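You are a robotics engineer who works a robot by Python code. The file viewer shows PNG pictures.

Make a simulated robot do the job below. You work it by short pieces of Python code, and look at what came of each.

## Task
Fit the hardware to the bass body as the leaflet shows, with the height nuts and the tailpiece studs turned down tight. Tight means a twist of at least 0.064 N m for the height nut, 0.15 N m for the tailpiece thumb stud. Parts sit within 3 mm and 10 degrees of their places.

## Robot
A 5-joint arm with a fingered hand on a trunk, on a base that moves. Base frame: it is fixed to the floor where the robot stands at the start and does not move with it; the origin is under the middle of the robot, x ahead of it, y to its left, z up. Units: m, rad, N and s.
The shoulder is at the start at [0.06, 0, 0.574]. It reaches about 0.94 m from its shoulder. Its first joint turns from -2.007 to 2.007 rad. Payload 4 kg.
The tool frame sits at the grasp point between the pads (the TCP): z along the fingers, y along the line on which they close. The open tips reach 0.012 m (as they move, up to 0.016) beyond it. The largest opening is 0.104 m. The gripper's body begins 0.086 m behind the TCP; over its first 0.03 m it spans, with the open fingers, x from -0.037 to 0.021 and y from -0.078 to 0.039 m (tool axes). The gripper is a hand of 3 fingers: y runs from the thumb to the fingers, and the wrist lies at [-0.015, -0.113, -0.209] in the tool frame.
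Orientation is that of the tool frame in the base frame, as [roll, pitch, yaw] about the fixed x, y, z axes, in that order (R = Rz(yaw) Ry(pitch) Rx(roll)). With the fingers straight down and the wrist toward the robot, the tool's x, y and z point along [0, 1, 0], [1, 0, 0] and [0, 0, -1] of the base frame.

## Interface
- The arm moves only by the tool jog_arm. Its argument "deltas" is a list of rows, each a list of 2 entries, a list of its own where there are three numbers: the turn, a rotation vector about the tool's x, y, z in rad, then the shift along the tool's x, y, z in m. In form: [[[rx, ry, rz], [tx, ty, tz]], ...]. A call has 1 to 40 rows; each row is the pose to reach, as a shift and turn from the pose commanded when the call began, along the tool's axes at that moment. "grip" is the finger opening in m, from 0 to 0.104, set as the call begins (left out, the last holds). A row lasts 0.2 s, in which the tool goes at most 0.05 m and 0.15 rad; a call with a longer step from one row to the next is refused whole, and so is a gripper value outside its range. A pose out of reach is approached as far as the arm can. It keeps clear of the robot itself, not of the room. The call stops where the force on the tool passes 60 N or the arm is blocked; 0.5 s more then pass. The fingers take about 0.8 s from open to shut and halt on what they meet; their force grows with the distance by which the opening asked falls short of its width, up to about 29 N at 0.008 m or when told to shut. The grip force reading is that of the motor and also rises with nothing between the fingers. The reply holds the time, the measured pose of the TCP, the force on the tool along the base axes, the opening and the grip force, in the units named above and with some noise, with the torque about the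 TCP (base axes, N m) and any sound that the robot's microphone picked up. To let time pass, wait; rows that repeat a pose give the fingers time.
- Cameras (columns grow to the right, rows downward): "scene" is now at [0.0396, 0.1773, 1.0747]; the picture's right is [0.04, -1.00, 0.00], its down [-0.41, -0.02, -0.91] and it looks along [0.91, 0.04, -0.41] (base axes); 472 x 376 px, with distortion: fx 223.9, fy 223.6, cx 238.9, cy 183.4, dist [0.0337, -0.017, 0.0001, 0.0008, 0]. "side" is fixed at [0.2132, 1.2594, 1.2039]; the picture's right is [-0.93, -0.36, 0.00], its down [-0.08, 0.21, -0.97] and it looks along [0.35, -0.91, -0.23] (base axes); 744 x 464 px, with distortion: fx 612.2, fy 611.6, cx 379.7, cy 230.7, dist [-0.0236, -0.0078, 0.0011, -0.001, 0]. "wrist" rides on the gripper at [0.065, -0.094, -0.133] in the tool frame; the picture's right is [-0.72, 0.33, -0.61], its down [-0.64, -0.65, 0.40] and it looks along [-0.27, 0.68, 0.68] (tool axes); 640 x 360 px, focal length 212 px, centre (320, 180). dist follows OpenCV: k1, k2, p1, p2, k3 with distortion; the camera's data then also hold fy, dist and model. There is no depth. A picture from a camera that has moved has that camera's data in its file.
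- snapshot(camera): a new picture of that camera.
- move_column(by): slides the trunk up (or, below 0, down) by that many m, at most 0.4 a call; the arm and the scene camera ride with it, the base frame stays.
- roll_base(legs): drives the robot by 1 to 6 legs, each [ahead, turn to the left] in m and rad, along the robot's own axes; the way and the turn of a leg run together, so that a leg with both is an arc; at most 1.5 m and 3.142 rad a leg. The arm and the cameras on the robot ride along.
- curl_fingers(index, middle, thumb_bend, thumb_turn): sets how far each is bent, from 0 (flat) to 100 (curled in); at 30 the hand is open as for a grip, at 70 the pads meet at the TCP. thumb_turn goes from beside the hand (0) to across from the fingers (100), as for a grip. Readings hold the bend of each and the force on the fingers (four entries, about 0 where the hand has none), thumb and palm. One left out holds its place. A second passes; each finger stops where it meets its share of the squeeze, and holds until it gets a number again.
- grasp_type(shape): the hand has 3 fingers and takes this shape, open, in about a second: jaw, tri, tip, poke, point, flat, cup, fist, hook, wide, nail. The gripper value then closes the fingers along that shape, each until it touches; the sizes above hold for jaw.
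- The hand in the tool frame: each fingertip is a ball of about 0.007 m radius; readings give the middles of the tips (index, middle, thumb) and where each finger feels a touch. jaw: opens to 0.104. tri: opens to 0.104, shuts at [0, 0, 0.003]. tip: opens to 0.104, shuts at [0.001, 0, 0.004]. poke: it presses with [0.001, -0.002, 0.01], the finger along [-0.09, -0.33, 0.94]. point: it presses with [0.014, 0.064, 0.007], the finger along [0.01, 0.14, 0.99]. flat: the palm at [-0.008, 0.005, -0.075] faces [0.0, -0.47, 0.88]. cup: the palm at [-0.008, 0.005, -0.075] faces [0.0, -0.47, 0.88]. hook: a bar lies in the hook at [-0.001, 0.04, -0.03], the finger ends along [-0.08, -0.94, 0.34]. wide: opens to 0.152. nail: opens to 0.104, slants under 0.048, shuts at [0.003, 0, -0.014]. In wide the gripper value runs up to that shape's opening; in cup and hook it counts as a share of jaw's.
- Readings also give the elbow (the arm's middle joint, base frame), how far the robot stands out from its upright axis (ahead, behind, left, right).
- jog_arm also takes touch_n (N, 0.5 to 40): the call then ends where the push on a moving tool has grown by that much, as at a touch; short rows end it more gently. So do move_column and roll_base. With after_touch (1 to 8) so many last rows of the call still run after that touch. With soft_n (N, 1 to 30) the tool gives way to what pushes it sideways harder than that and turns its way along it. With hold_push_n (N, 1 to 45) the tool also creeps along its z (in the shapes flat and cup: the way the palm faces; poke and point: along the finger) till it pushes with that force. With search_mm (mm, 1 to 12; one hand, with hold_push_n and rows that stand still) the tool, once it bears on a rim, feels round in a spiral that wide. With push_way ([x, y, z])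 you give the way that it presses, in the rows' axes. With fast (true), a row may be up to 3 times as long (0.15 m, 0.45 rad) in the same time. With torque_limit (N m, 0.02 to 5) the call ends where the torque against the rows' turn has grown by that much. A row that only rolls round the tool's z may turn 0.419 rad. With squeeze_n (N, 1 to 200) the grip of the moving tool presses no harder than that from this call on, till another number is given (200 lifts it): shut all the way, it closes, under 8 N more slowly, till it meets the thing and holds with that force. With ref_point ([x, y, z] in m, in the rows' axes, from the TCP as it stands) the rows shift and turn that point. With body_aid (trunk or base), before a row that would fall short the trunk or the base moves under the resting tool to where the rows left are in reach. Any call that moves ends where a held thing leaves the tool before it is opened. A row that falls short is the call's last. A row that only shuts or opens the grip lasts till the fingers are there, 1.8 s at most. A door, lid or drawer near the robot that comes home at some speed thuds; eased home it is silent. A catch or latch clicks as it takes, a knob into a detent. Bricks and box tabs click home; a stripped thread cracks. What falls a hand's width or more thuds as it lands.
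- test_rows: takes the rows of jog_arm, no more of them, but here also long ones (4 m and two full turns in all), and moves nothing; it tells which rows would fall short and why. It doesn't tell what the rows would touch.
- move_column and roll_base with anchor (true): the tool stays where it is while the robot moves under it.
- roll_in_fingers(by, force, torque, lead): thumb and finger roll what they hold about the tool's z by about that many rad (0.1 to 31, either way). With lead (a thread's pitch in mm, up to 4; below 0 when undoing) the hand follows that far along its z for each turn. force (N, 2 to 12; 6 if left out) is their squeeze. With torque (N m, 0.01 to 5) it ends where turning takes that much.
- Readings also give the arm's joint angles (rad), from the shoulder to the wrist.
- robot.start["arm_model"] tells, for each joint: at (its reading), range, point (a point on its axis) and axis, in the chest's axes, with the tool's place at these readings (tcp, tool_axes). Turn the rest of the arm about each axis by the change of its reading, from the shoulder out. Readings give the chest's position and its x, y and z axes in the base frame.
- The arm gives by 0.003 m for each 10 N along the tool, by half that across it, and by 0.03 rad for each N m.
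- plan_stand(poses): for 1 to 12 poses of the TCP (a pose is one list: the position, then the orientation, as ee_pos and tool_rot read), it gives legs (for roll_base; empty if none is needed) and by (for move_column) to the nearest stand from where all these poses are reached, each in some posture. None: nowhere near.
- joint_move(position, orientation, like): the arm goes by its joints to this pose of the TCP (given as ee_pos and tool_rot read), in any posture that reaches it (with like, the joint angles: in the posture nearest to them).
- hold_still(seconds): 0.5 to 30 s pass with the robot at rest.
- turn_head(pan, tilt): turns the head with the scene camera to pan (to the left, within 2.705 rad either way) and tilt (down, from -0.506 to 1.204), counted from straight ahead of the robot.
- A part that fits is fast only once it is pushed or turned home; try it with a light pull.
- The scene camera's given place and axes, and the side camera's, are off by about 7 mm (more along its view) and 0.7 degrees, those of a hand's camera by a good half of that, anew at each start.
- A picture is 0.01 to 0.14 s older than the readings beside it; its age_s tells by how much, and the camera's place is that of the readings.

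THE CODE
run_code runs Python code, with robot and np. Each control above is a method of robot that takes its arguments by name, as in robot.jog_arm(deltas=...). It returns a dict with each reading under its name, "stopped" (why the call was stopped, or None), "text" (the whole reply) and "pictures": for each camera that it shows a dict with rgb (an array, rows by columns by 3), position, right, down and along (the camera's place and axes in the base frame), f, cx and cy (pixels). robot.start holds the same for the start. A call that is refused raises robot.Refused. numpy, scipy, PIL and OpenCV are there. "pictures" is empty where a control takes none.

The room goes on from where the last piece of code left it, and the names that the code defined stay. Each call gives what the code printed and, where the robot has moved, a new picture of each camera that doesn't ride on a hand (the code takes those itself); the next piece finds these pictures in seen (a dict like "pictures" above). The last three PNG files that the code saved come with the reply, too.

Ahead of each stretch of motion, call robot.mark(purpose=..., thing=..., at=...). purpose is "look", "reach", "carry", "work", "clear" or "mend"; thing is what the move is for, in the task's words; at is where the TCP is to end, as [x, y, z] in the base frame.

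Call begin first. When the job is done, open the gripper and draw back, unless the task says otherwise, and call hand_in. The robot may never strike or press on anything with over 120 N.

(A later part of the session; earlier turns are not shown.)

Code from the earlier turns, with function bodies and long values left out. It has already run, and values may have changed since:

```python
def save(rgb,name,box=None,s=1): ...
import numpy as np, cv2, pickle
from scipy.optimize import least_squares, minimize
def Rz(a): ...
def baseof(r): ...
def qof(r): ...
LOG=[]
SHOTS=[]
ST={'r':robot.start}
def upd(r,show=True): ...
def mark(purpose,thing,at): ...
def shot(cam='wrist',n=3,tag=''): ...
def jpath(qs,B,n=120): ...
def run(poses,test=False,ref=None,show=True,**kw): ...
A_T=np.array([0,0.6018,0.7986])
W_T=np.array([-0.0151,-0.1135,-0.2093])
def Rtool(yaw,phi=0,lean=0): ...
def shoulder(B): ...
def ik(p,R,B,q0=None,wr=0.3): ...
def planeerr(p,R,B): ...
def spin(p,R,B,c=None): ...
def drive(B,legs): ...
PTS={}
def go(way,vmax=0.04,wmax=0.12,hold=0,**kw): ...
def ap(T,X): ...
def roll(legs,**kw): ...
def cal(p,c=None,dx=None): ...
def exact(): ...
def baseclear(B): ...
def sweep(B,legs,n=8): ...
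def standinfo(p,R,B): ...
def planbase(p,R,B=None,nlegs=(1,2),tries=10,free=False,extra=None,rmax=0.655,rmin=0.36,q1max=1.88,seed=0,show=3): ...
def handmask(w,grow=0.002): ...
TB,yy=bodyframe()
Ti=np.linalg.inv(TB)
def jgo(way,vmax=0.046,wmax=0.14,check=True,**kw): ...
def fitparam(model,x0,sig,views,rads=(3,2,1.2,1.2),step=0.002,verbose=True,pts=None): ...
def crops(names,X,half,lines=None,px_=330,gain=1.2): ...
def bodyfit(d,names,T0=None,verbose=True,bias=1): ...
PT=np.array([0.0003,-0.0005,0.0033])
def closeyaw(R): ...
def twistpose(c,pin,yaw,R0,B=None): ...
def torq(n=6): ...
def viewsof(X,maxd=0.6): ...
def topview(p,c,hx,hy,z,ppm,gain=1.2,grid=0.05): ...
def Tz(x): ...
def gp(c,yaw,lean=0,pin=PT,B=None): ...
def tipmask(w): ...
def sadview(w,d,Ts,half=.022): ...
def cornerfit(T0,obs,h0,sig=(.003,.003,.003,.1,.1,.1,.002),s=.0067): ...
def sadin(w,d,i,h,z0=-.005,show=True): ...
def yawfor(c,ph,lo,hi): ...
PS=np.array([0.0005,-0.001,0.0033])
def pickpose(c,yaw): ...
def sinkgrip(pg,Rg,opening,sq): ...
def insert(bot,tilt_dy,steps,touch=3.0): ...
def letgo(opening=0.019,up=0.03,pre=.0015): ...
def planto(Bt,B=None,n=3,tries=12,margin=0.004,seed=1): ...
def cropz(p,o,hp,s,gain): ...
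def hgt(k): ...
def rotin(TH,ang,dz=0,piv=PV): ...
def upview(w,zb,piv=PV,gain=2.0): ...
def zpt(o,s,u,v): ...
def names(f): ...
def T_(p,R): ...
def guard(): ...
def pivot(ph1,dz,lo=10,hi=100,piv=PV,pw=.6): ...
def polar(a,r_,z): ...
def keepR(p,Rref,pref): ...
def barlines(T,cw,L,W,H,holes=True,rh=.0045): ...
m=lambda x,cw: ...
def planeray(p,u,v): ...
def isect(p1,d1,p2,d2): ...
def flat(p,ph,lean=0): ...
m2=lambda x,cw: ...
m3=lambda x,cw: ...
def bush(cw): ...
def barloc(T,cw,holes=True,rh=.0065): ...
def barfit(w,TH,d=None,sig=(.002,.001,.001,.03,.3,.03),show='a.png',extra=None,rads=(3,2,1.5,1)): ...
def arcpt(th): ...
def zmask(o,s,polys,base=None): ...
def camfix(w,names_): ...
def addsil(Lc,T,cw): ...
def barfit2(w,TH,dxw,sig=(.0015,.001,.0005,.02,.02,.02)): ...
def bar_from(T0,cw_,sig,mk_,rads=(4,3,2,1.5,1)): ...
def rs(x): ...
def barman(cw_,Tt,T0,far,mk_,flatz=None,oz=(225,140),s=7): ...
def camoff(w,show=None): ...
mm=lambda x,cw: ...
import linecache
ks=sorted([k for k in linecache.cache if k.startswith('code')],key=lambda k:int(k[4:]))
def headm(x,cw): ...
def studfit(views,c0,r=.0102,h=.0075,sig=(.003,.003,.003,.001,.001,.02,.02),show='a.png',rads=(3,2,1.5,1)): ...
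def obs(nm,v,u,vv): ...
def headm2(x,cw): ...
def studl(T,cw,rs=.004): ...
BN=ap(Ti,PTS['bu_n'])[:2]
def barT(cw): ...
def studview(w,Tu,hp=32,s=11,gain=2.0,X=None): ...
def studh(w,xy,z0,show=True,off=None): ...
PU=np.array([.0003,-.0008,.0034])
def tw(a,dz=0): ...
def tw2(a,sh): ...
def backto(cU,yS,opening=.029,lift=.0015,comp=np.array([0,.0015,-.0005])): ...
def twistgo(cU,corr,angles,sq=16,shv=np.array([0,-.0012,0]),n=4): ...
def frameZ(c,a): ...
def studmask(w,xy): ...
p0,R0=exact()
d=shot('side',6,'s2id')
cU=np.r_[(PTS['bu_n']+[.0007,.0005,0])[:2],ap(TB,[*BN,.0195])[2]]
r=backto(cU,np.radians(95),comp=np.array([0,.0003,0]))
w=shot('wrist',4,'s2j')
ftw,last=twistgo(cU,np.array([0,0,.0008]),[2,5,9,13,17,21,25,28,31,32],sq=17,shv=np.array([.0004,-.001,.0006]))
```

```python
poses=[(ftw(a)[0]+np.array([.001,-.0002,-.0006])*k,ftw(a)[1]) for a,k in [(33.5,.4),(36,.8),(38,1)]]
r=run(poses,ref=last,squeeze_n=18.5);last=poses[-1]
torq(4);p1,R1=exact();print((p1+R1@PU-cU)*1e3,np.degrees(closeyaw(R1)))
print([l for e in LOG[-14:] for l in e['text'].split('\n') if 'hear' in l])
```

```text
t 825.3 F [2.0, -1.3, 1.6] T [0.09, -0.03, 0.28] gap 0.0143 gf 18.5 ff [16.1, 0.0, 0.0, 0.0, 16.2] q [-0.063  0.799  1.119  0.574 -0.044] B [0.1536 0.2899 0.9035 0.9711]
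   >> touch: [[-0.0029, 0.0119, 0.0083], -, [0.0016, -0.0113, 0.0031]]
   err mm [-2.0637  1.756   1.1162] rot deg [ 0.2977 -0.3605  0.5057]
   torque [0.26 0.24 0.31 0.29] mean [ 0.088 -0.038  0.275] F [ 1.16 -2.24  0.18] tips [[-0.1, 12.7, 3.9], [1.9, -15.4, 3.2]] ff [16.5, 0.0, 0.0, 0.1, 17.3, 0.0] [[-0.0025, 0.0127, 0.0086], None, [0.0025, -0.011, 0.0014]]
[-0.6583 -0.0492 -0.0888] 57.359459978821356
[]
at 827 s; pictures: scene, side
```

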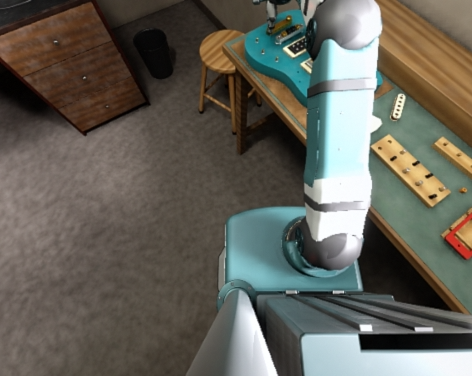

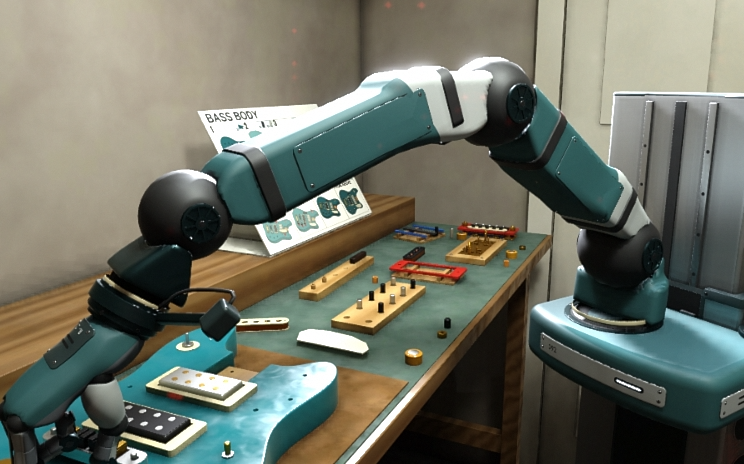

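```python
p0,R0=exact();mark('clear','tailpiece thumb stud',p0+[0,0,.035])
r=run([(p0+[0,0,z],R0) for z in [0,.0008,.005,.016,.029,.035]],ref=(p0,R0),grip=.033,squeeze_n=5)
w=shot('wrist',3,'s2k');d=shot('side',6,'s2kd');Tn_=bodyfit(d,['tr_r','pg_a','pg_b','pg_c'])
S={s['tag']:s for s in SHOTS}
Xr=np.array([.70,.09,.842]);Xp=np.array([.58,.485,.83])
print(viewsof(Xr)[:14]);print(viewsof(Xp)[:14])
save(w['rgb'],'a.png',s=2)
save(np.vstack([np.array(crops([S[k] for k in ['sb1','sb2','gC1']],Xr,.05,None,px_=500,gain=1.8)),np.array(crops([S[k] for k in ['s2d','s2dd','n2a']],Xr,.05,None,px_=500,gain=1.8))]),'b.png')
```

```text
t 829.5 F [-0.3, -0.7, 0.6] T [-0.05, -0.02, 0.01] gap 0.0355 gf 0.1 ff [0.1, 0.1, 0.1, 0.0, 0.0] q [-0.059  0.775  1.059  0.66  -0.042] B [0.1534 0.2901 0.9032 0.9711]
   err mm [ 2.3268 -0.3709  0.3948] rot deg [-0.0825  0.0733 -0.3934]
body moved [ 0.01 -0.   -0.04] res {'tr_r': 0.1, 'pg_a': 0.07, 'pg_b': 0.07, 'pg_c': 0.18}
[(np.float64(0.58), 44, 'rb2', 'wrist'), (np.float64(0.71), 42, 'rb1', 'wrist'), (np.float64(0.77), 182, 'sb2', 'wrist'), (np.float64(0.82), 181, 'sb1', 'wrist'), (np.float64(0.84), 45, 'rb3', 'wrist'), (np.float64(0.9), 113, 'n2c', 'wrist'), (np.float64(0.93), 112, 'n2b', 'wrist'), (np.float64(0.96), 244, 's2c', 'wrist'), (np.float64(1.05), 231, 's1c', 'wrist'), (np.float64(1.08), 245, 's2d', 'wrist'), (np.float64(1.1), 110, 'n2a', 'wrist'), (np.float64(1.1), 230, 's1b', 'wrist'), (np.float64(1.12), 243, 's2a', 'wrist'), (np.float64(1.16), 232, 's1d', 'wrist')]
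[(np.float64(0.41), 169, 'sa1', 'wrist'), (np.float64(1.16), 7, 'h1', 'wrist'), (np.float64(1.52), 114, 'n2d', 'wrist')]
at 830 s; pictures: scene, side, a.png, b.png
```

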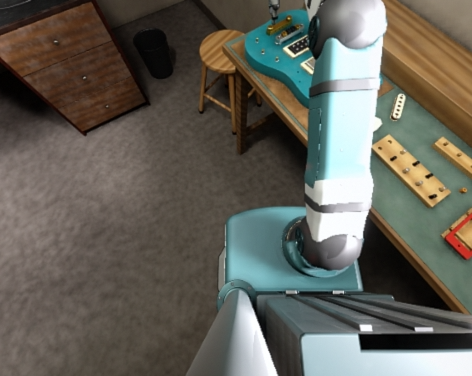

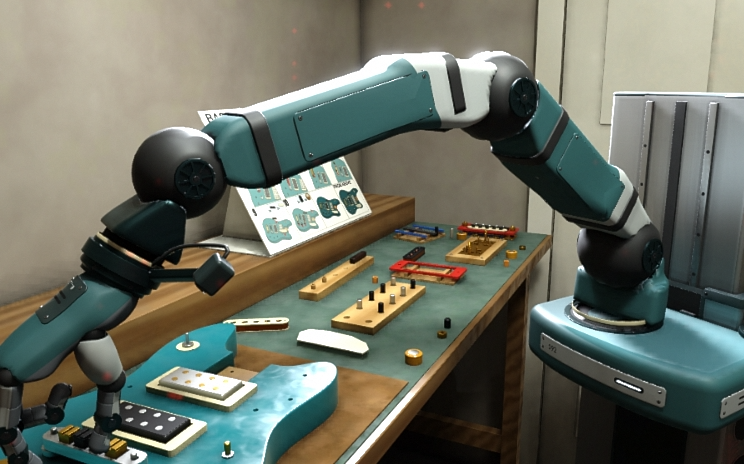

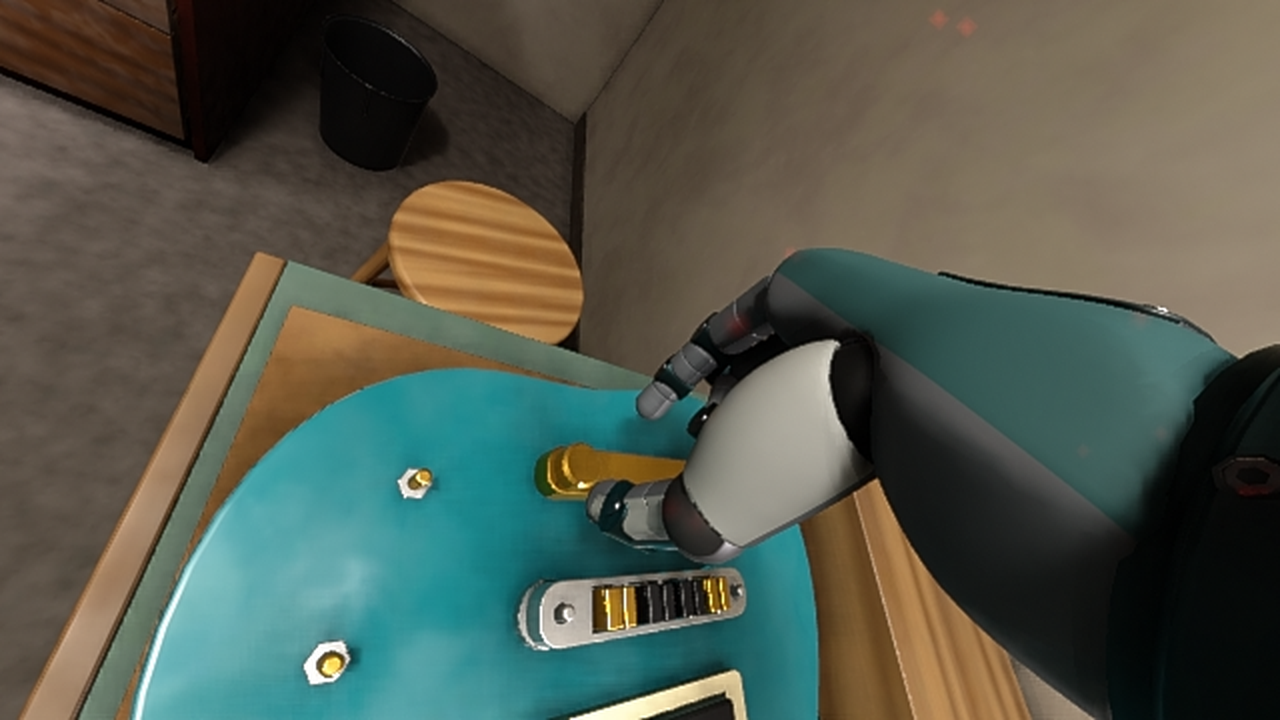

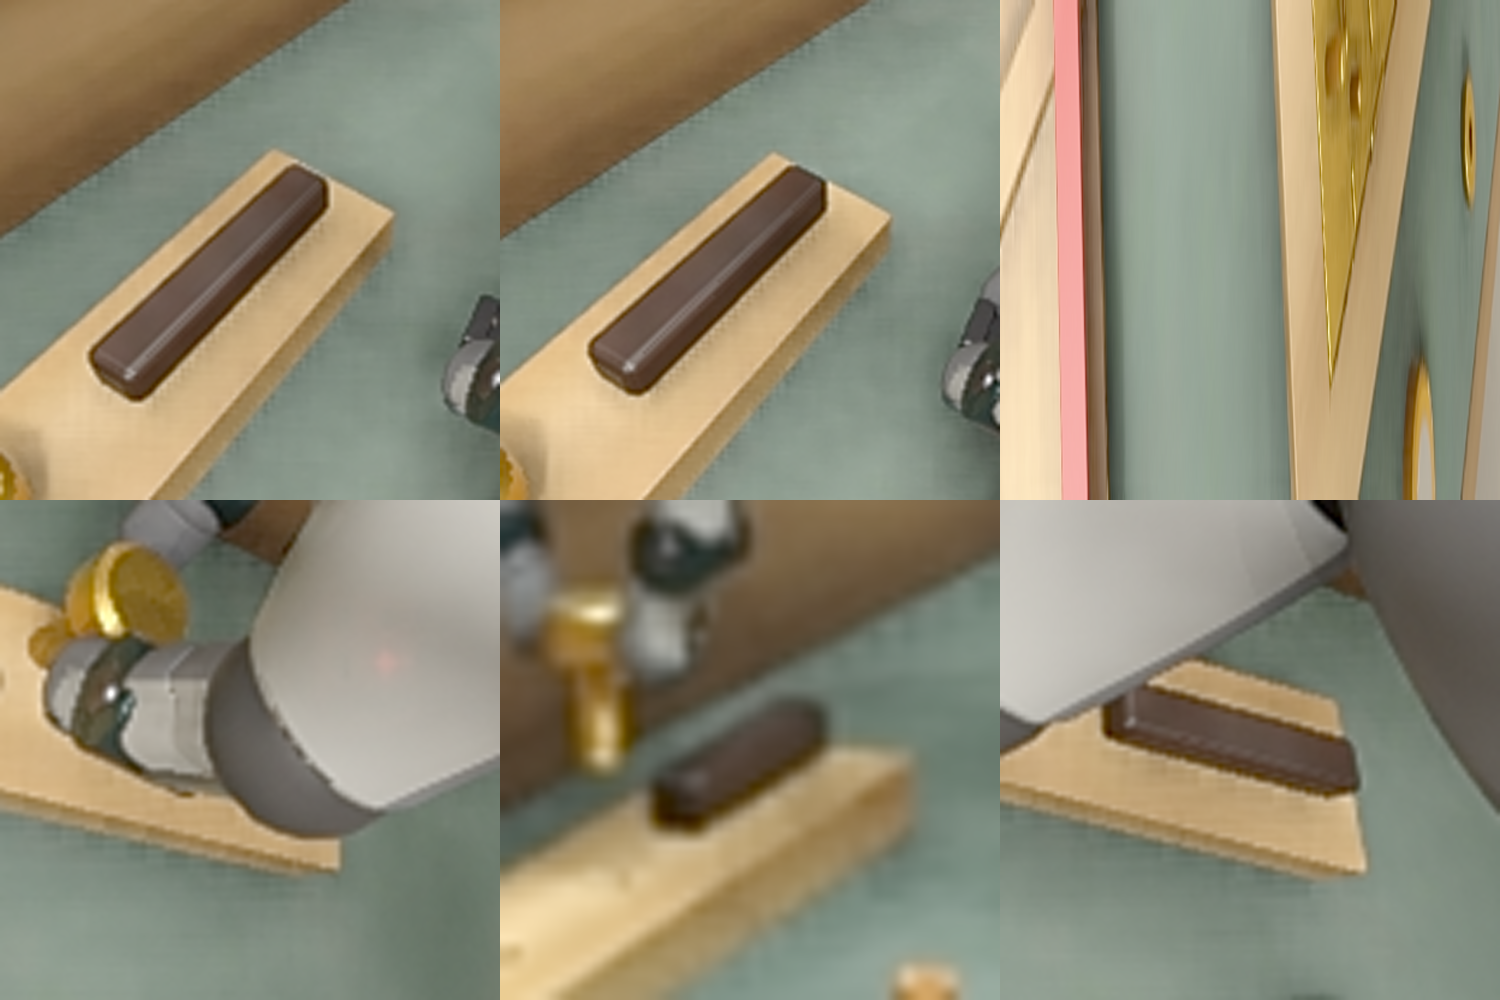

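```python
def restl(T,cw,L,W,H,rr=.002):
    """T at the middle of the bottom; x along. Outline of a box with rounded upper edges"""
    c=ap(np.linalg.inv(T),cw);out=[];k=rr*.3
    for s in(-1,1):
        y=s*W/2;x=s*L/2;e=L/2-.004;f=W/2-.003
        if (c[1]-y)*s>0: out.append(np.array([[-e,y,0],[e,y,0]]))
        else: out.append(np.array([[-e,y-s*k,H-k],[e,y-s*k,H-k]]))
        if (c[0]-x)*s>0: out.append(np.array([[x,-f,0],[x,f,0]]))
        else: out.append(np.array([[x-s*k,-f,H-k],[x-s*k,f,H-k]]))
    for sx in(-1,1):
        for sy in(-1,1):
            if ((c[0]-sx*L/2)*sx>0)!=((c[1]-sy*W/2)*sy>0): out.append(np.array([[sx*(L/2-k),sy*(W/2-k),.002],[sx*(L/2-k),sy*(W/2-k),H-.003]]))
    return [ap(T,l) for l in out]
def restfit(views,x0,sig,show='a.png',rads=(3,2,1.5,1),half=.045,px_=500):
    T0=Tz(x0[:4]);cache={}
    def m(x,cw):
        k=tuple(np.round(cw,3))
        if k not in cache: cache[k]=ap(np.linalg.inv(T0),cw)
        T=Tz(x[:4]);return restl(T,ap(T,cache[k]),*x[4:7])
    V=[(cal(v),tipmask(v)|handmask(v) if v['cam']=='wrist' else None,1 if v['cam']=='wrist' else .5) for v in views]
    x=fitparam(m,np.array(x0),sig,V,rads=rads,step=.001)
    if show: save(crops(views,x[:3]+[0,0,.006],half,lambda cw:m(x,cw),px_=px_,gain=1.8),show)
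    print('   yaw',np.degrees(x[3]));return x
xR=restfit([S['sb1'],S['n2a'],S['s2dd']],[.700,.092,.836,np.radians(86),.064,.014,.012],(.003,.003,.001,.05,.003,.002,.002))
save(np.hstack([np.array(crops([S[k] for k in ['sa1','h1','s2kd']],Xp,.075,None,px_=600,gain=.9))]),'b.png')
```

```text
n 313 med px 0.09 x [ 701.6    94.4   837.86 1533.45   62.47   11.91   11.31] +- [0.15 0.31 0.35 2.7  0.56 0.26 0.47]
   yaw 87.86015340236074
at 830 s; pictures: a.png, b.png
```

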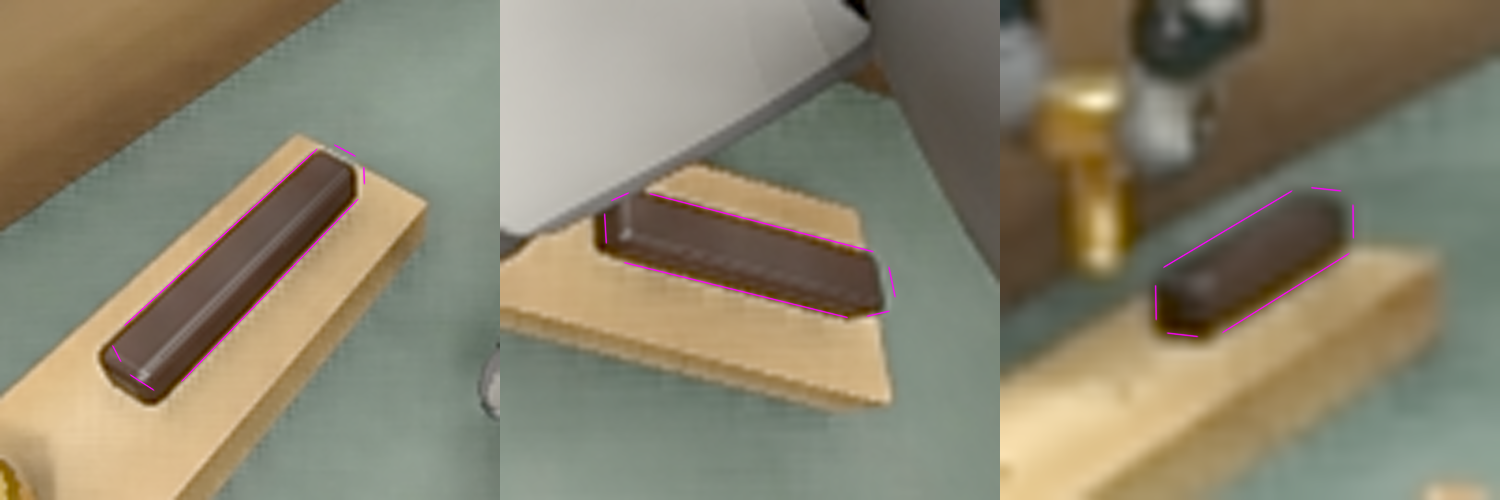

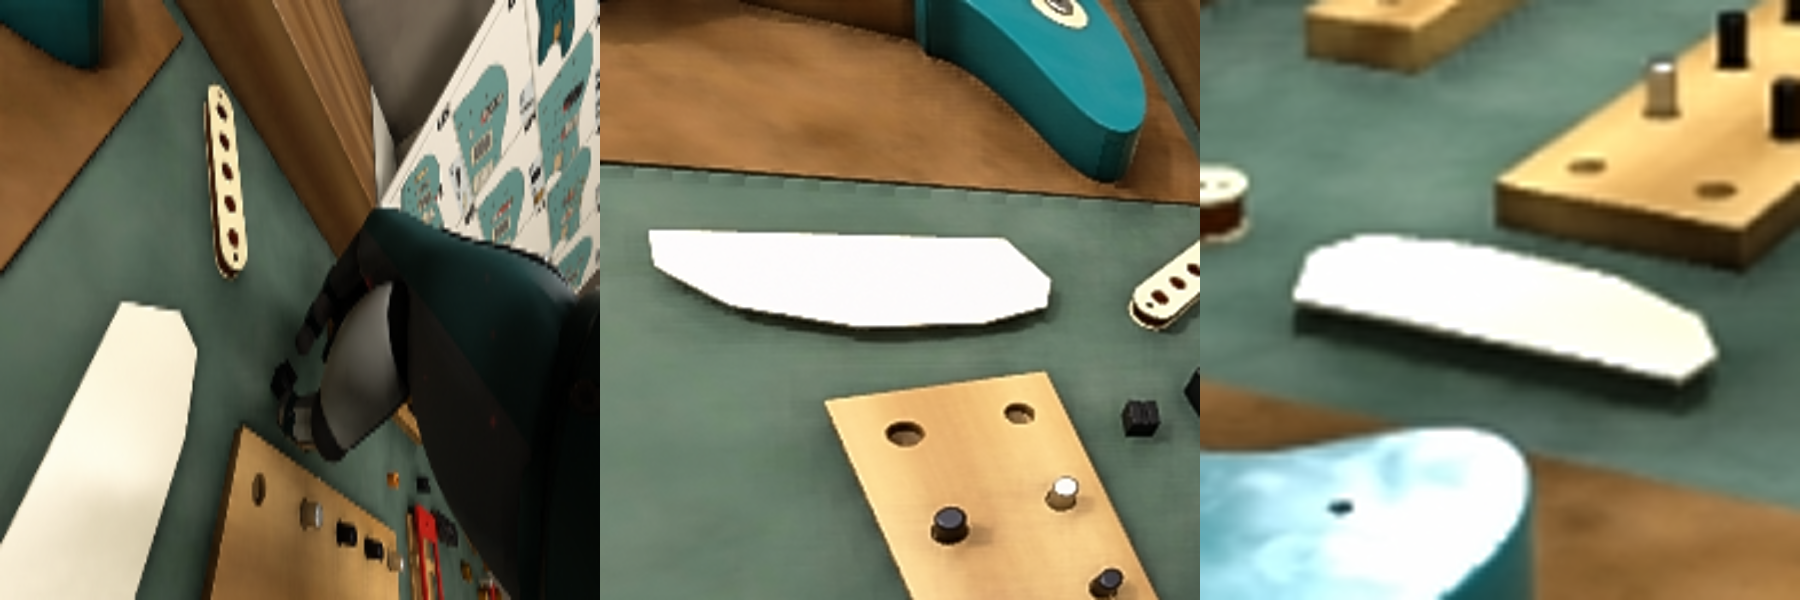

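```python
B=baseof(ST['r']);print(B)
print({k:(ap(Ti,PTS[k])*1e3).round(1) for k in ['tr_l','tr_r','pg_a','pg_b','pg_c']})
cR=np.array([.7016,.096,.837+.009]);yR=np.radians(87.9-90)
cRt=(PTS['tr_l']+PTS['tr_r'])/2+[0,0,.015];yRt=np.arctan2(*(PTS['tr_l']-PTS['tr_r'])[1::-1])-np.pi/2;print(cRt,np.degrees(yRt))
for h in [76,79,82]:
    B1=B.copy();B1[2]=np.radians(h)
    p,R,ph=twistpose(cR,PT,yR,Rtool(yR),B1);print(h,np.degrees(ph).round(1),standinfo(p,R,B1),baseclear(B1))
B1=B.copy();B1[2]=np.radians(79)
p,R,ph=twistpose(cR,PT,yR,Rtool(yR),B1)
Rq=Rz(yRt-yR)@R;pq=cRt-Rq@PT
out=planbase(pq,Rq,B=B1,q1max=1.9)
print(out)
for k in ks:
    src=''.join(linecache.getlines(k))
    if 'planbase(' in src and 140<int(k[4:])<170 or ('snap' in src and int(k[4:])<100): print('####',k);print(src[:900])
```

```text
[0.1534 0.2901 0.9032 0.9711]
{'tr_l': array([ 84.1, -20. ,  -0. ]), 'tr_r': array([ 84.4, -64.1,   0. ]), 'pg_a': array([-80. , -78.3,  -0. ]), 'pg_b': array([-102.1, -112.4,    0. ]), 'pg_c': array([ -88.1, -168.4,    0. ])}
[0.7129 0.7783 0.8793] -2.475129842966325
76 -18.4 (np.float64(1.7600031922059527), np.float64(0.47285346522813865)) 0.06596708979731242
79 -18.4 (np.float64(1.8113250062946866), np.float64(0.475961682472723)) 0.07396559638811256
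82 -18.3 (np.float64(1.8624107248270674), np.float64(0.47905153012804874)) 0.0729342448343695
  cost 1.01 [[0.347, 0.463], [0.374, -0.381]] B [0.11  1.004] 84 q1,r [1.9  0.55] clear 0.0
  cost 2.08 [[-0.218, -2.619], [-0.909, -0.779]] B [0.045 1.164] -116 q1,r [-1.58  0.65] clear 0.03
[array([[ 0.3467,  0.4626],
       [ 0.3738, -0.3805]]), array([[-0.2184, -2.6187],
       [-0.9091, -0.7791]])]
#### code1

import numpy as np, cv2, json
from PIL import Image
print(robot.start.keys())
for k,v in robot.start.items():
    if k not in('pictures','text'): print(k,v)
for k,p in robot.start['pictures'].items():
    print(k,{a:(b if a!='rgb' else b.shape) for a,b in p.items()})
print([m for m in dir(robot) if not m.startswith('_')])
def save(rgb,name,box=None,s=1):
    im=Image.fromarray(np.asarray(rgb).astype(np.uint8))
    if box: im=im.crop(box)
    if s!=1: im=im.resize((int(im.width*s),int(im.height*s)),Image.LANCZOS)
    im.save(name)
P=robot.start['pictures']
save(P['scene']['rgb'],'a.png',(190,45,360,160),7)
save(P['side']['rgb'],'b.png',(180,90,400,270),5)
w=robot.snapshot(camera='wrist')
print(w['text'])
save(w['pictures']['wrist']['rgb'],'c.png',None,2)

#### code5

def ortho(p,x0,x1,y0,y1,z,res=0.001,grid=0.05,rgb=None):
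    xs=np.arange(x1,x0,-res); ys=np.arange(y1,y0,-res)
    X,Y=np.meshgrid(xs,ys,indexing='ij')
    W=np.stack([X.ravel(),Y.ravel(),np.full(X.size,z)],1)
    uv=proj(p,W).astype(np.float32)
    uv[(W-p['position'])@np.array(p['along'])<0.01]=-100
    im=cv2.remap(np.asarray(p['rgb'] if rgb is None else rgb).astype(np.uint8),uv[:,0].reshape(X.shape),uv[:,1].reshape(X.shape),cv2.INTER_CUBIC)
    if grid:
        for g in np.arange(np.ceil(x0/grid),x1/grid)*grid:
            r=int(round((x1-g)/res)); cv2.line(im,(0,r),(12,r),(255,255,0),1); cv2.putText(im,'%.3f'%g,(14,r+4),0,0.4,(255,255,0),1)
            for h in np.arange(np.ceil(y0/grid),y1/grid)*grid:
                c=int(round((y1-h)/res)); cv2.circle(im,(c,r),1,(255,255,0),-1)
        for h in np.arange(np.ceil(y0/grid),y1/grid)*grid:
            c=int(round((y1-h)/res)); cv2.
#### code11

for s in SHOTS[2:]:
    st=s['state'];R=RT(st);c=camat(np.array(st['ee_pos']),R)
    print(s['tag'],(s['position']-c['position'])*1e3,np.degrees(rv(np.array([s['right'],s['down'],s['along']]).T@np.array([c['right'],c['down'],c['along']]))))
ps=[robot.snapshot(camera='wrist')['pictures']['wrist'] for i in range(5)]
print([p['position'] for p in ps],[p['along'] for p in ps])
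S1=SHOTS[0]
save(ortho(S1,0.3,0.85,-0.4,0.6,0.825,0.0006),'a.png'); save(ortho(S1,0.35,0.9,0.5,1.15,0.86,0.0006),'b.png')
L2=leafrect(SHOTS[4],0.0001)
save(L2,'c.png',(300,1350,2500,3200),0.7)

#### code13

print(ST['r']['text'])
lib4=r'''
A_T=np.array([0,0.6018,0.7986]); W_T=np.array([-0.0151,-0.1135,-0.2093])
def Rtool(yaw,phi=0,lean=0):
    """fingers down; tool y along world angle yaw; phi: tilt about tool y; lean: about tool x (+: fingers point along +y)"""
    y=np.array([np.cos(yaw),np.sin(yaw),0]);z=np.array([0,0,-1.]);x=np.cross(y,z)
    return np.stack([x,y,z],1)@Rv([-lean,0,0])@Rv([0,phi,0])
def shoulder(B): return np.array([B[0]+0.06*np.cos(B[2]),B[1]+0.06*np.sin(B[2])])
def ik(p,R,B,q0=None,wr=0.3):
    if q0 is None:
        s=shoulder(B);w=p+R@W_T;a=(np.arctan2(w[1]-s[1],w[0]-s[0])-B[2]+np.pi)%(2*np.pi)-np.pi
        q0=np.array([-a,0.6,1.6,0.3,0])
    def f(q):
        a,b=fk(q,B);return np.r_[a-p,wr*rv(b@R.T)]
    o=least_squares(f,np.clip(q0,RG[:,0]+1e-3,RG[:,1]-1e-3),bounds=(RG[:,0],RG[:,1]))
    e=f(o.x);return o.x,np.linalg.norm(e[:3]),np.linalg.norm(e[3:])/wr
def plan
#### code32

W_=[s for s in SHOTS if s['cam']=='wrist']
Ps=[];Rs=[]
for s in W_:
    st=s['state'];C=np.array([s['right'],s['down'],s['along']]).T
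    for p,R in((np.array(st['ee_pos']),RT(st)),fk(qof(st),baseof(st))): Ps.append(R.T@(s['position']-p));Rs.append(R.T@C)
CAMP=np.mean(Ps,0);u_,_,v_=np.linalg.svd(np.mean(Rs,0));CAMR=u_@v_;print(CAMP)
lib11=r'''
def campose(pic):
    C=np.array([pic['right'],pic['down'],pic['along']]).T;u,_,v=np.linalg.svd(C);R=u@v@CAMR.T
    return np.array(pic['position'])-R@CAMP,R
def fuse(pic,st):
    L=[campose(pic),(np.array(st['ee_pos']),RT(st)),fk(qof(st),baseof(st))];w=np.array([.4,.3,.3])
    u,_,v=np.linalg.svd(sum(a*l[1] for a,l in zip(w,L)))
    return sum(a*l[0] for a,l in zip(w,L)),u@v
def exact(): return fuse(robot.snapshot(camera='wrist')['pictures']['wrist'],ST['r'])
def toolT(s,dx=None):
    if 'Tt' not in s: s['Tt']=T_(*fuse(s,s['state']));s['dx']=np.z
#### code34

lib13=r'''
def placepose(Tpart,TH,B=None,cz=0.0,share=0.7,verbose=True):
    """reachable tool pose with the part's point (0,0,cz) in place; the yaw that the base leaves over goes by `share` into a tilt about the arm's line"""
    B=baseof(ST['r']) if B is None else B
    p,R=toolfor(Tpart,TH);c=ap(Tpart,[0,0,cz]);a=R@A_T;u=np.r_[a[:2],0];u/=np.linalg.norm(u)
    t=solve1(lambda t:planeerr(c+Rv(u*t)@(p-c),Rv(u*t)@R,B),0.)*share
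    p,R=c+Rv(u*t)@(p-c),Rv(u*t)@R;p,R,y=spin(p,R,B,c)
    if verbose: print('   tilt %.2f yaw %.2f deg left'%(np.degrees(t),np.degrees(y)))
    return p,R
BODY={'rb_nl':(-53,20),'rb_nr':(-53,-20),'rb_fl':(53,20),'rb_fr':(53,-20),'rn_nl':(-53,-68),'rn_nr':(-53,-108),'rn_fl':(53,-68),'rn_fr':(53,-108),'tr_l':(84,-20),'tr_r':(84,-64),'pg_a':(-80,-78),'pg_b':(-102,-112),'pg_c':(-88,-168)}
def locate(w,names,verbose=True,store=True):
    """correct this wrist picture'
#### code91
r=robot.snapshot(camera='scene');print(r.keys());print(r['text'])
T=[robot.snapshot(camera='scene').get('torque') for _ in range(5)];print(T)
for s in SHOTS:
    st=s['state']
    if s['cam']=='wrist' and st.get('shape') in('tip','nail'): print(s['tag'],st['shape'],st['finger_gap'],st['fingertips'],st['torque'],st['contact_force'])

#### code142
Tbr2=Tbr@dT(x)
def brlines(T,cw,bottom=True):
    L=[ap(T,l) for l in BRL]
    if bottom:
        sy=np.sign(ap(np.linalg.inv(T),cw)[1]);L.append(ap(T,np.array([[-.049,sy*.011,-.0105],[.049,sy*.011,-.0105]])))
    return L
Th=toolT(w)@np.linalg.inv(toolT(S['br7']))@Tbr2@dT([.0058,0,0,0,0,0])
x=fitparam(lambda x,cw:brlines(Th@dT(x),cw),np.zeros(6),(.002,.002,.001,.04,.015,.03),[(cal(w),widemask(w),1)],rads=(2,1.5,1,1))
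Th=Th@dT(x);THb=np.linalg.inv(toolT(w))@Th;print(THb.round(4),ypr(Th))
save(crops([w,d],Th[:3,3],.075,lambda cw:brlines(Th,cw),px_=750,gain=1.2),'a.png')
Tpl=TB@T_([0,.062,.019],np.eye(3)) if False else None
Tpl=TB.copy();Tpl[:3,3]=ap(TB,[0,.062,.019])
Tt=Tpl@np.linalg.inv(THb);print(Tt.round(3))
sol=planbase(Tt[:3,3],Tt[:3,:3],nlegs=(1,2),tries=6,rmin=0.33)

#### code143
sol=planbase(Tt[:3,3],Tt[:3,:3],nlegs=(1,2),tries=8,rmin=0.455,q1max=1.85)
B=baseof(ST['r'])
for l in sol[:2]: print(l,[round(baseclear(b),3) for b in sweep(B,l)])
at 830 s; pictures: none, as the robot has not moved
```

```python
def standfor(p,R,r,h):
    a=R@A_T;u=a[:2]/np.linalg.norm(a[:2]);wr=(p+R@W_T)[:2];s=wr-u*r
    return np.r_[s-.06*np.array([np.cos(h),np.sin(h)]),h,B[3]]
for h1 in [79,82]:
  B1=B.copy();B1[2]=np.radians(h1)
  p,R,ph=twistpose(cR,PT,yR,Rtool(yR),B1);Rq=Rz(yRt-yR)@R;pq=cRt-Rq@PT
  for r_,h in [(.49,79),(.52,80)]:
    Bt=standfor(pq,Rq,r_,np.radians(h));print(h1,r_,h,Bt,baseclear(Bt),standinfo(pq,Rq,Bt),planeerr(pq,Rq,Bt))
    def f(x): return (drive(B1,[[0,x[0]],[x[1],x[2]]])-Bt)[:3]
    o=least_squares(f,[.2,.7,-.2]);lg=[[0,o.x[0]],[o.x[1],o.x[2]]];print('    ',np.round(lg,3).tolist(),round(min(baseclear(b) for b in sweep(B1,lg)),3))
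```

```text
79 0.49 79 [0.1473 0.9848 1.3788 0.9711] -0.03642089249656974 (np.float64(1.8178722571772175), np.float64(0.5032716465599956)) -8.684515923265121e-17
     [[0.0, 0.402], [0.699, -0.402]] -0.036
79 0.52 80 [0.1212 0.9974 1.3963 0.9711] -0.010963900953871814 (np.float64(1.8353255496971608), np.float64(0.5325245066954282)) -1.636697231692273e-16
     [[0.0, 0.458], [0.714, -0.44]] -0.011
82 0.49 79 [0.147  0.984  1.3788 0.9711] -0.03608895461936437 (np.float64(1.816598098149783), np.float64(0.5032857958727259)) -8.689133404444582e-17
     [[0.0, 0.35], [0.699, -0.402]] -0.036
82 0.52 80 [0.1209 0.9965 1.3963 0.9711] -0.010643908235274252 (np.float64(1.8340513906697264), np.float64(0.5325378787722459)) 8.187837246495855e-17
     [[0.0, 0.406], [0.713, -0.441]] -0.011
at 830 s; pictures: none, as the robot has not moved
```

```python
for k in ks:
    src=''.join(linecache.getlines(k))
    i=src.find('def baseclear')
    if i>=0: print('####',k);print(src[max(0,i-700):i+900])
sc=shot('scene',3,'sc9');save(sc['rgb'],'a.png',(130,0,330,180),6)
save(topview(cal(sc),np.array([.35,1.2]),.5,.6,0.0,800,grid=.1),'b.png')
```

```text
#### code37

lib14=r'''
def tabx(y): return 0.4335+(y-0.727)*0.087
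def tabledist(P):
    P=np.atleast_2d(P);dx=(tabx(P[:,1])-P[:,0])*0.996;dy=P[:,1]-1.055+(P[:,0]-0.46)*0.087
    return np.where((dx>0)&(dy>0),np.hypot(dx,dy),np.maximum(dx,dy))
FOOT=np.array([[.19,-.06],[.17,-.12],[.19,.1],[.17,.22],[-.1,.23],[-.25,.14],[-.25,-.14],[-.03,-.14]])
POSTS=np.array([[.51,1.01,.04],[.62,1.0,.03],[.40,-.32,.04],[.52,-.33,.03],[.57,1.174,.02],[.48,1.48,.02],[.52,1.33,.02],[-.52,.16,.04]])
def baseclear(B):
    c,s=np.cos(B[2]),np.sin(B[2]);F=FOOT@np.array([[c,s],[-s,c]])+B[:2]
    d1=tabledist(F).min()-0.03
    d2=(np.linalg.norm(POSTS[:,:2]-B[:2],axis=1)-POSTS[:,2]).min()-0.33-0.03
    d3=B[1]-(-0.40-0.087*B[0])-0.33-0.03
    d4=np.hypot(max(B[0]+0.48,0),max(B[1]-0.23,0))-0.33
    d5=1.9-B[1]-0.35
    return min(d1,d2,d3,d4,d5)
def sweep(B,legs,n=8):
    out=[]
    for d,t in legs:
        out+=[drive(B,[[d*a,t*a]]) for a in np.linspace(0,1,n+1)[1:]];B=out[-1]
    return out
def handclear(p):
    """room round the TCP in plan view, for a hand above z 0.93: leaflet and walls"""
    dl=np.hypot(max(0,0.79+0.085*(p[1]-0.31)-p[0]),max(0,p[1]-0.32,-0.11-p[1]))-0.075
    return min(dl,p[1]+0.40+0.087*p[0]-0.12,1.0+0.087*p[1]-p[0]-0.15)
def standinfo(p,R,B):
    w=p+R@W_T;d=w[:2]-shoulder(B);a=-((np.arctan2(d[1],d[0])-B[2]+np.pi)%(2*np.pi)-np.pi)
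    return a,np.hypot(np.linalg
at 830 s; pictures: a.png, b.png
```

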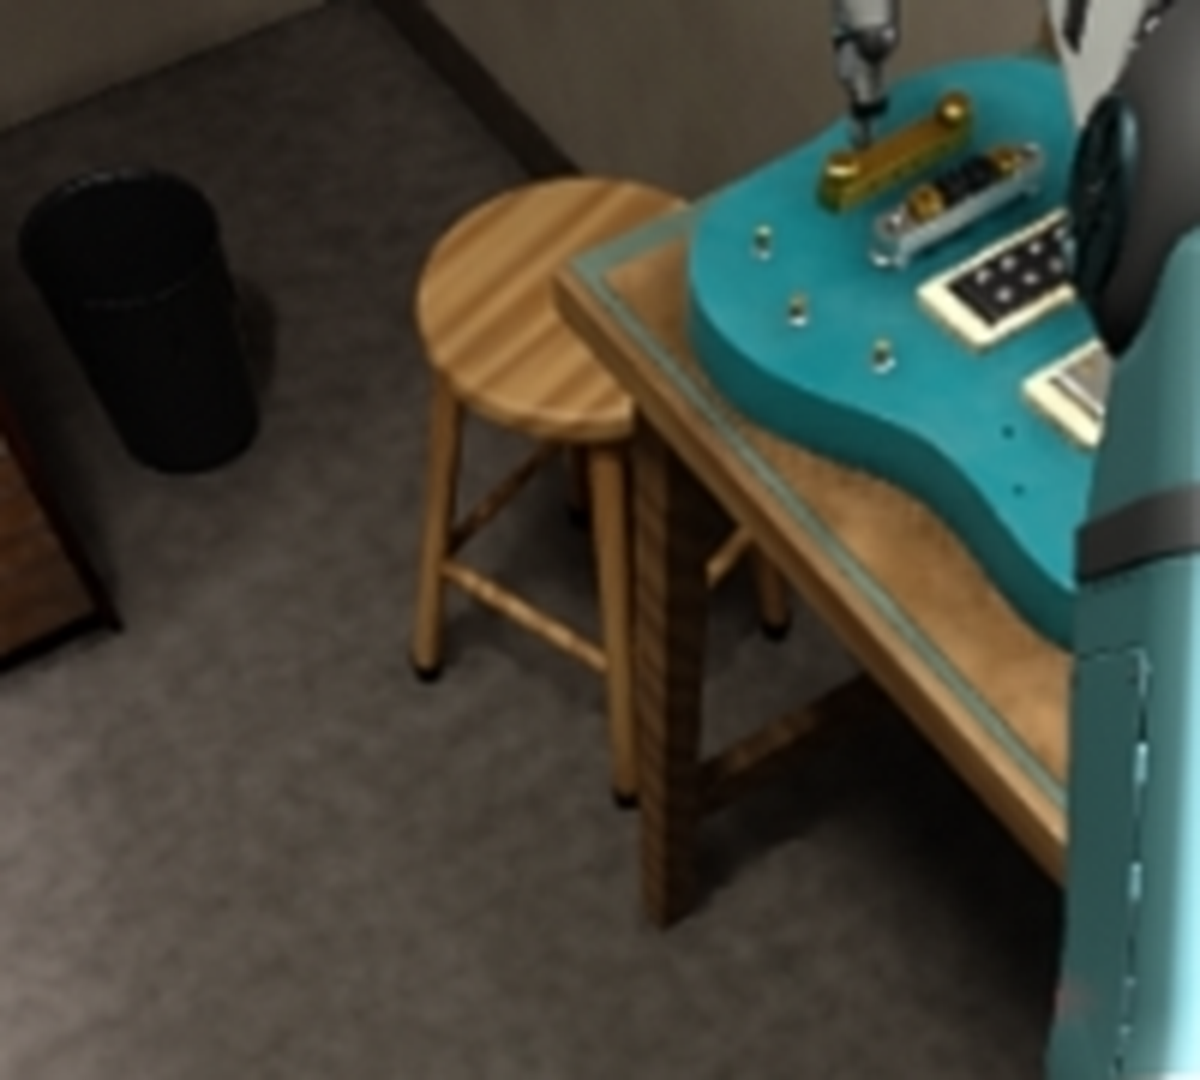

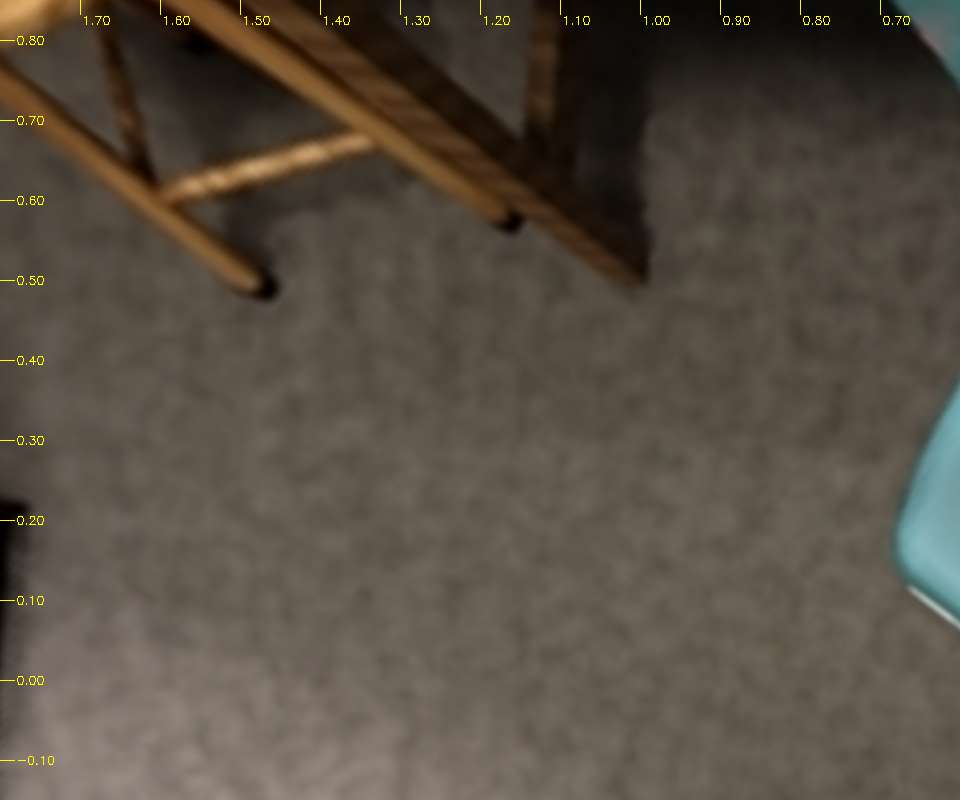

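```python
legs=[[0,np.radians(82)-B[2]]];print(legs,[round(baseclear(b),3) for b in sweep(B,legs)])
mark('reach','thumb rest',cR)
r=roll(legs)
B=baseof(ST['r']);s2=shoulder(B)
pg,Rg=gp(cR,yR)
hv=gp(cR+[-.02,.006,.05],yR)
way=[flat(polar(52,.62,.95),-3),flat(polar(20,.55,.95),-9),flat(polar(-8,.535,.925),-15),hv]
qs=[qof(ST['r'])]+[ik(*spin(p,R,B)[:2],B)[0] for p,R in way]
pp=jpath(qs,B);print(np.array([p for p,R in pp[::10]]).round(3),qs[-1])
r=jgo(way,grip=.028)
w=shot('wrist',3,'r1');d=shot('side',5,'r1d')
xR=restfit([w,S['sb1'],d],np.r_[.7016,.096,.837,np.radians(87.9),.064,.012,.012],(.002,.002,.0015,.03,.002,.001,.001))
save(w['rgb'],'b.png',s=2)
```

```text
[[0, np.float64(0.527977332389024)]] [np.float64(0.023), np.float64(0.029), np.float64(0.036), np.float64(0.044), np.float64(0.053), np.float64(0.062), np.float64(0.072), np.float64(0.073)]
t 831.5 F [0.3, -0.5, -0.8] T [-0.01, -0.01, -0.01] gap 0.0355 gf 0.1 ff [0.0, 0.1, 0.0, 0.0, 0.0] q [-0.058  0.777  1.058  0.66  -0.044] B [0.1535 0.2901 1.4336 0.9711]
   base err mm [0.1 0. ] deg 0.13729221477698866 tcp [0.2075 1.0784 0.9211]
   slant -18.3
   slant -18.5
[[0.206 1.078 0.921]
 [0.294 1.042 0.933]
 [0.378 0.993 0.942]
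 [0.455 0.933 0.948]
 [0.524 0.863 0.952]
 [0.583 0.783 0.956]
 [0.629 0.692 0.961]
 [0.664 0.596 0.959]
 [0.687 0.497 0.947]
 [0.695 0.393 0.933]
 [0.693 0.291 0.928]
 [0.688 0.193 0.92 ]] [ 1.8695  0.3211  1.8804  0.2283 -0.5084]
   path clear 0.015 min z 0.899
t 837.8 F [-0.2, -0.8, -0.7] T [-0.03, 0.02, 0.01] gap 0.0268 gf 0.1 ff [0.1, 0.1, 0.0, 0.0, 0.1] q [ 1.868  0.316  1.887  0.23  -0.511] B [0.1535 0.29   1.4326 0.9711]
   at [0.681  0.1042 0.8995] err mm [-1.1779  1.4481  0.2405] deg [-0.023   0.1759  0.1966]
   n 389 med px 0.11 x [ 702.38   96.66  837.   1539.25   63.61   12.35   10.59] +- [0.17 0.17 0.31 2.22 0.24 0.2  0.32]
   yaw 88.19242825933564
at 838 s; pictures: scene, side, a.png, b.png
```

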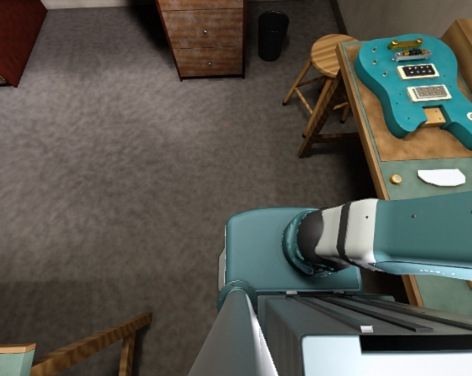

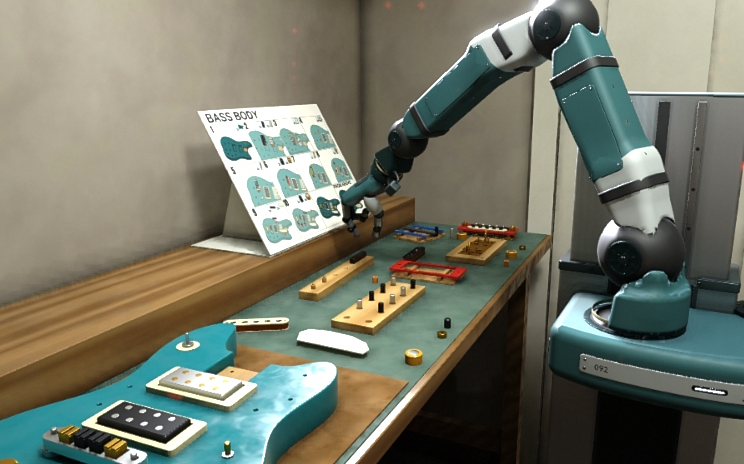

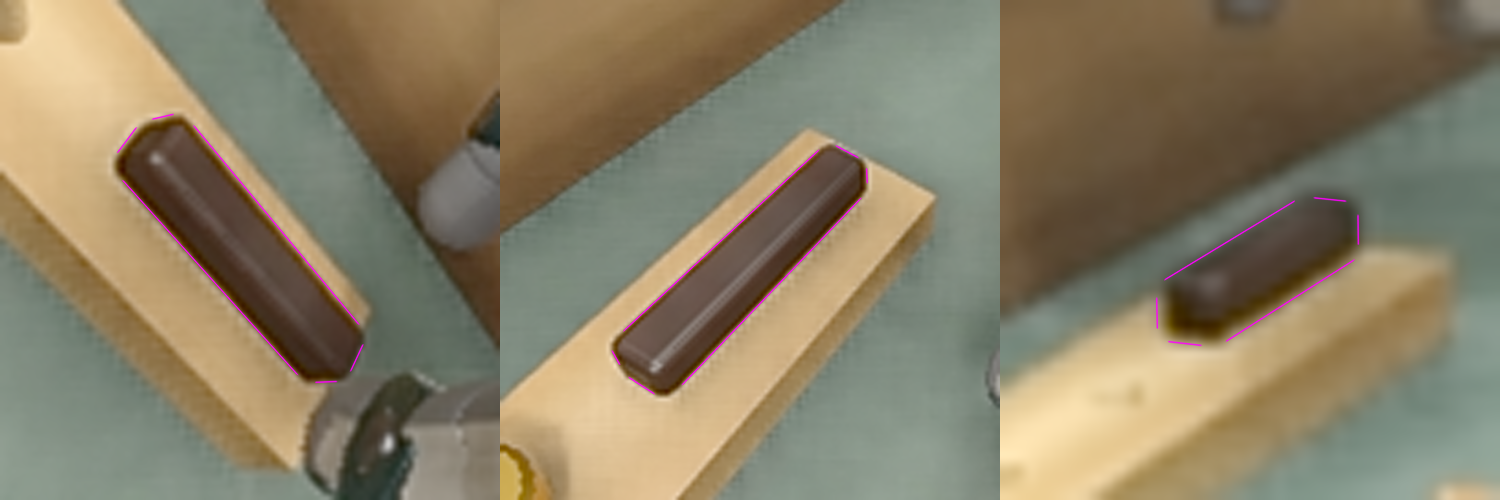

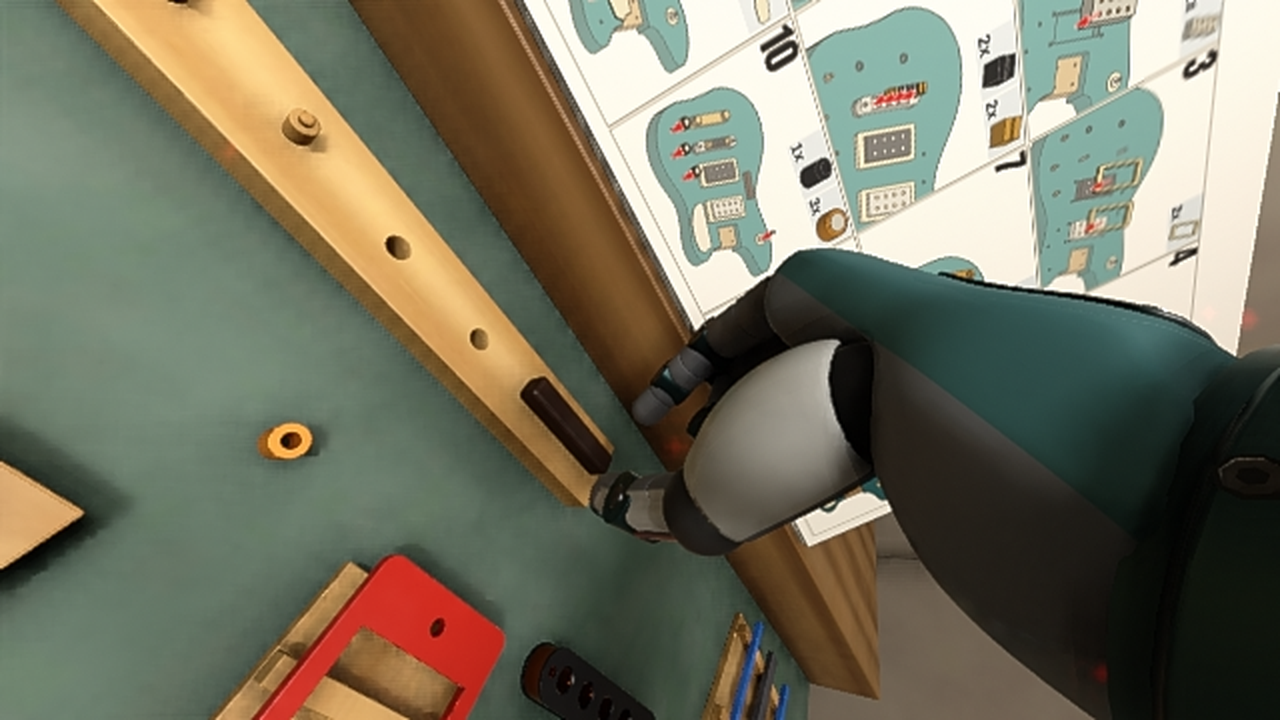

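```python
LR,WR,HR=.0637,.0123,.0108
cR=np.array([.7023,.0966,.8365+.0088]);yR=xR[3]-np.pi/2
pg,Rg=gp(cR,yR,pin=PS)
p0,R0=exact();ph_=pg+[0,0,.016]
r=go([(np.r_[p0[:2]*.25+ph_[:2]*.75,ph_[2]+.014],Rg),(ph_,Rg)],vmax=.025,grip=.024)
w=shot('wrist',3,'r2')
xR2=restfit([w],np.r_[xR[:2],.8367,xR[3],LR,WR,HR],(.002,.002,.0002,.02,.0001,.0001,.0001),px_=700)
cR[:2]=xR2[:2];pg,Rg=gp(cR,(yR+xR2[3]-np.pi/2)/2,pin=PS)
assert np.linalg.norm(xR2[:2]-xR[:2])<.002
r=sinkgrip(pg,Rg,.022,6)
p1,R1=exact();print((p1+R1@PS-cR)*1e3)
w=shot('wrist',3,'r3')
xR3=restfit([w],np.r_[xR2[:2],.8367,xR[3],LR,WR,HR],(.002,.002,.0002,.02,.0001,.0001,.0001),px_=700,show='b.png')
```

```text
slant -18.5
t 839.2 F [-0.3, 0.4, 1.1] T [-0.04, 0.01, -0.02] gap 0.0231 gf 0.1 ff [0.0, 0.0, 0.0, 0.0, 0.0] q [ 1.864  0.428  1.834  0.164 -0.506] B [0.1536 0.2899 1.4326 0.9711]
   at [0.7035 0.0966 0.8637] err mm [ 0.1574 -0.5282 -0.8435] deg [-0.0896 -0.1757 -0.0459]
   n 85 med px 0.03 x [ 701.66   96.32  836.68 1541.99   63.7    12.27   10.77] +- [0.16 0.19 0.2  5.11 0.1  0.08 0.09]
   yaw 88.34966576034043
   slant -18.6
t 840.3 F [0.1, 0.0, 0.6] T [-0.01, 0.07, -0.01] gap 0.0219 gf 0.0 ff [0.1, 0.0, 0.0, 0.0, 1.0] q [ 1.866  0.456  1.845  0.126 -0.508] B [0.1535 0.2899 1.4326 0.9711]
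   >> touch: [-, -, [0.0036, -0.0222, 0.0115]]
   err mm [ 1.5195 -0.7654  0.8126] rot deg [-0.0563 -0.1391 -0.1028]
t 842.0 F [0.0, 0.0, 0.1] T [0.01, 0.02, -0.01] gap 0.0099 gf 5.6 ff [5.2, 0.1, 0.0, 0.0, 5.6] q [ 1.864  0.456  1.845  0.127 -0.506] B [0.1535 0.2899 1.4326 0.9711]
   >> mean force: [-0.22, 0.14, 0.62] | touch: [[0.0002, 0.0076, 0.0025], -, [0.0004, -0.0069, 0.0037]]
   tips [[0.0014, 0.0116, 0.0045], [-0.0086, -0.0028, -0.0532], [0.0002, -0.012, 0.003]] ff [5.2, 0.1, 0.0, 0.0, 5.6, 0.0]
[ 0.9116 -0.8184  0.2934]
   n 48 med px 0.08 x [ 705.09   96.06  836.73 1555.71   63.7    12.3    10.79] +- [ 0.26  0.2   0.2  11.02  0.1   0.09  0.09]
   yaw 89.13553433663792
at 842 s; pictures: scene, side, a.png, b.png
```

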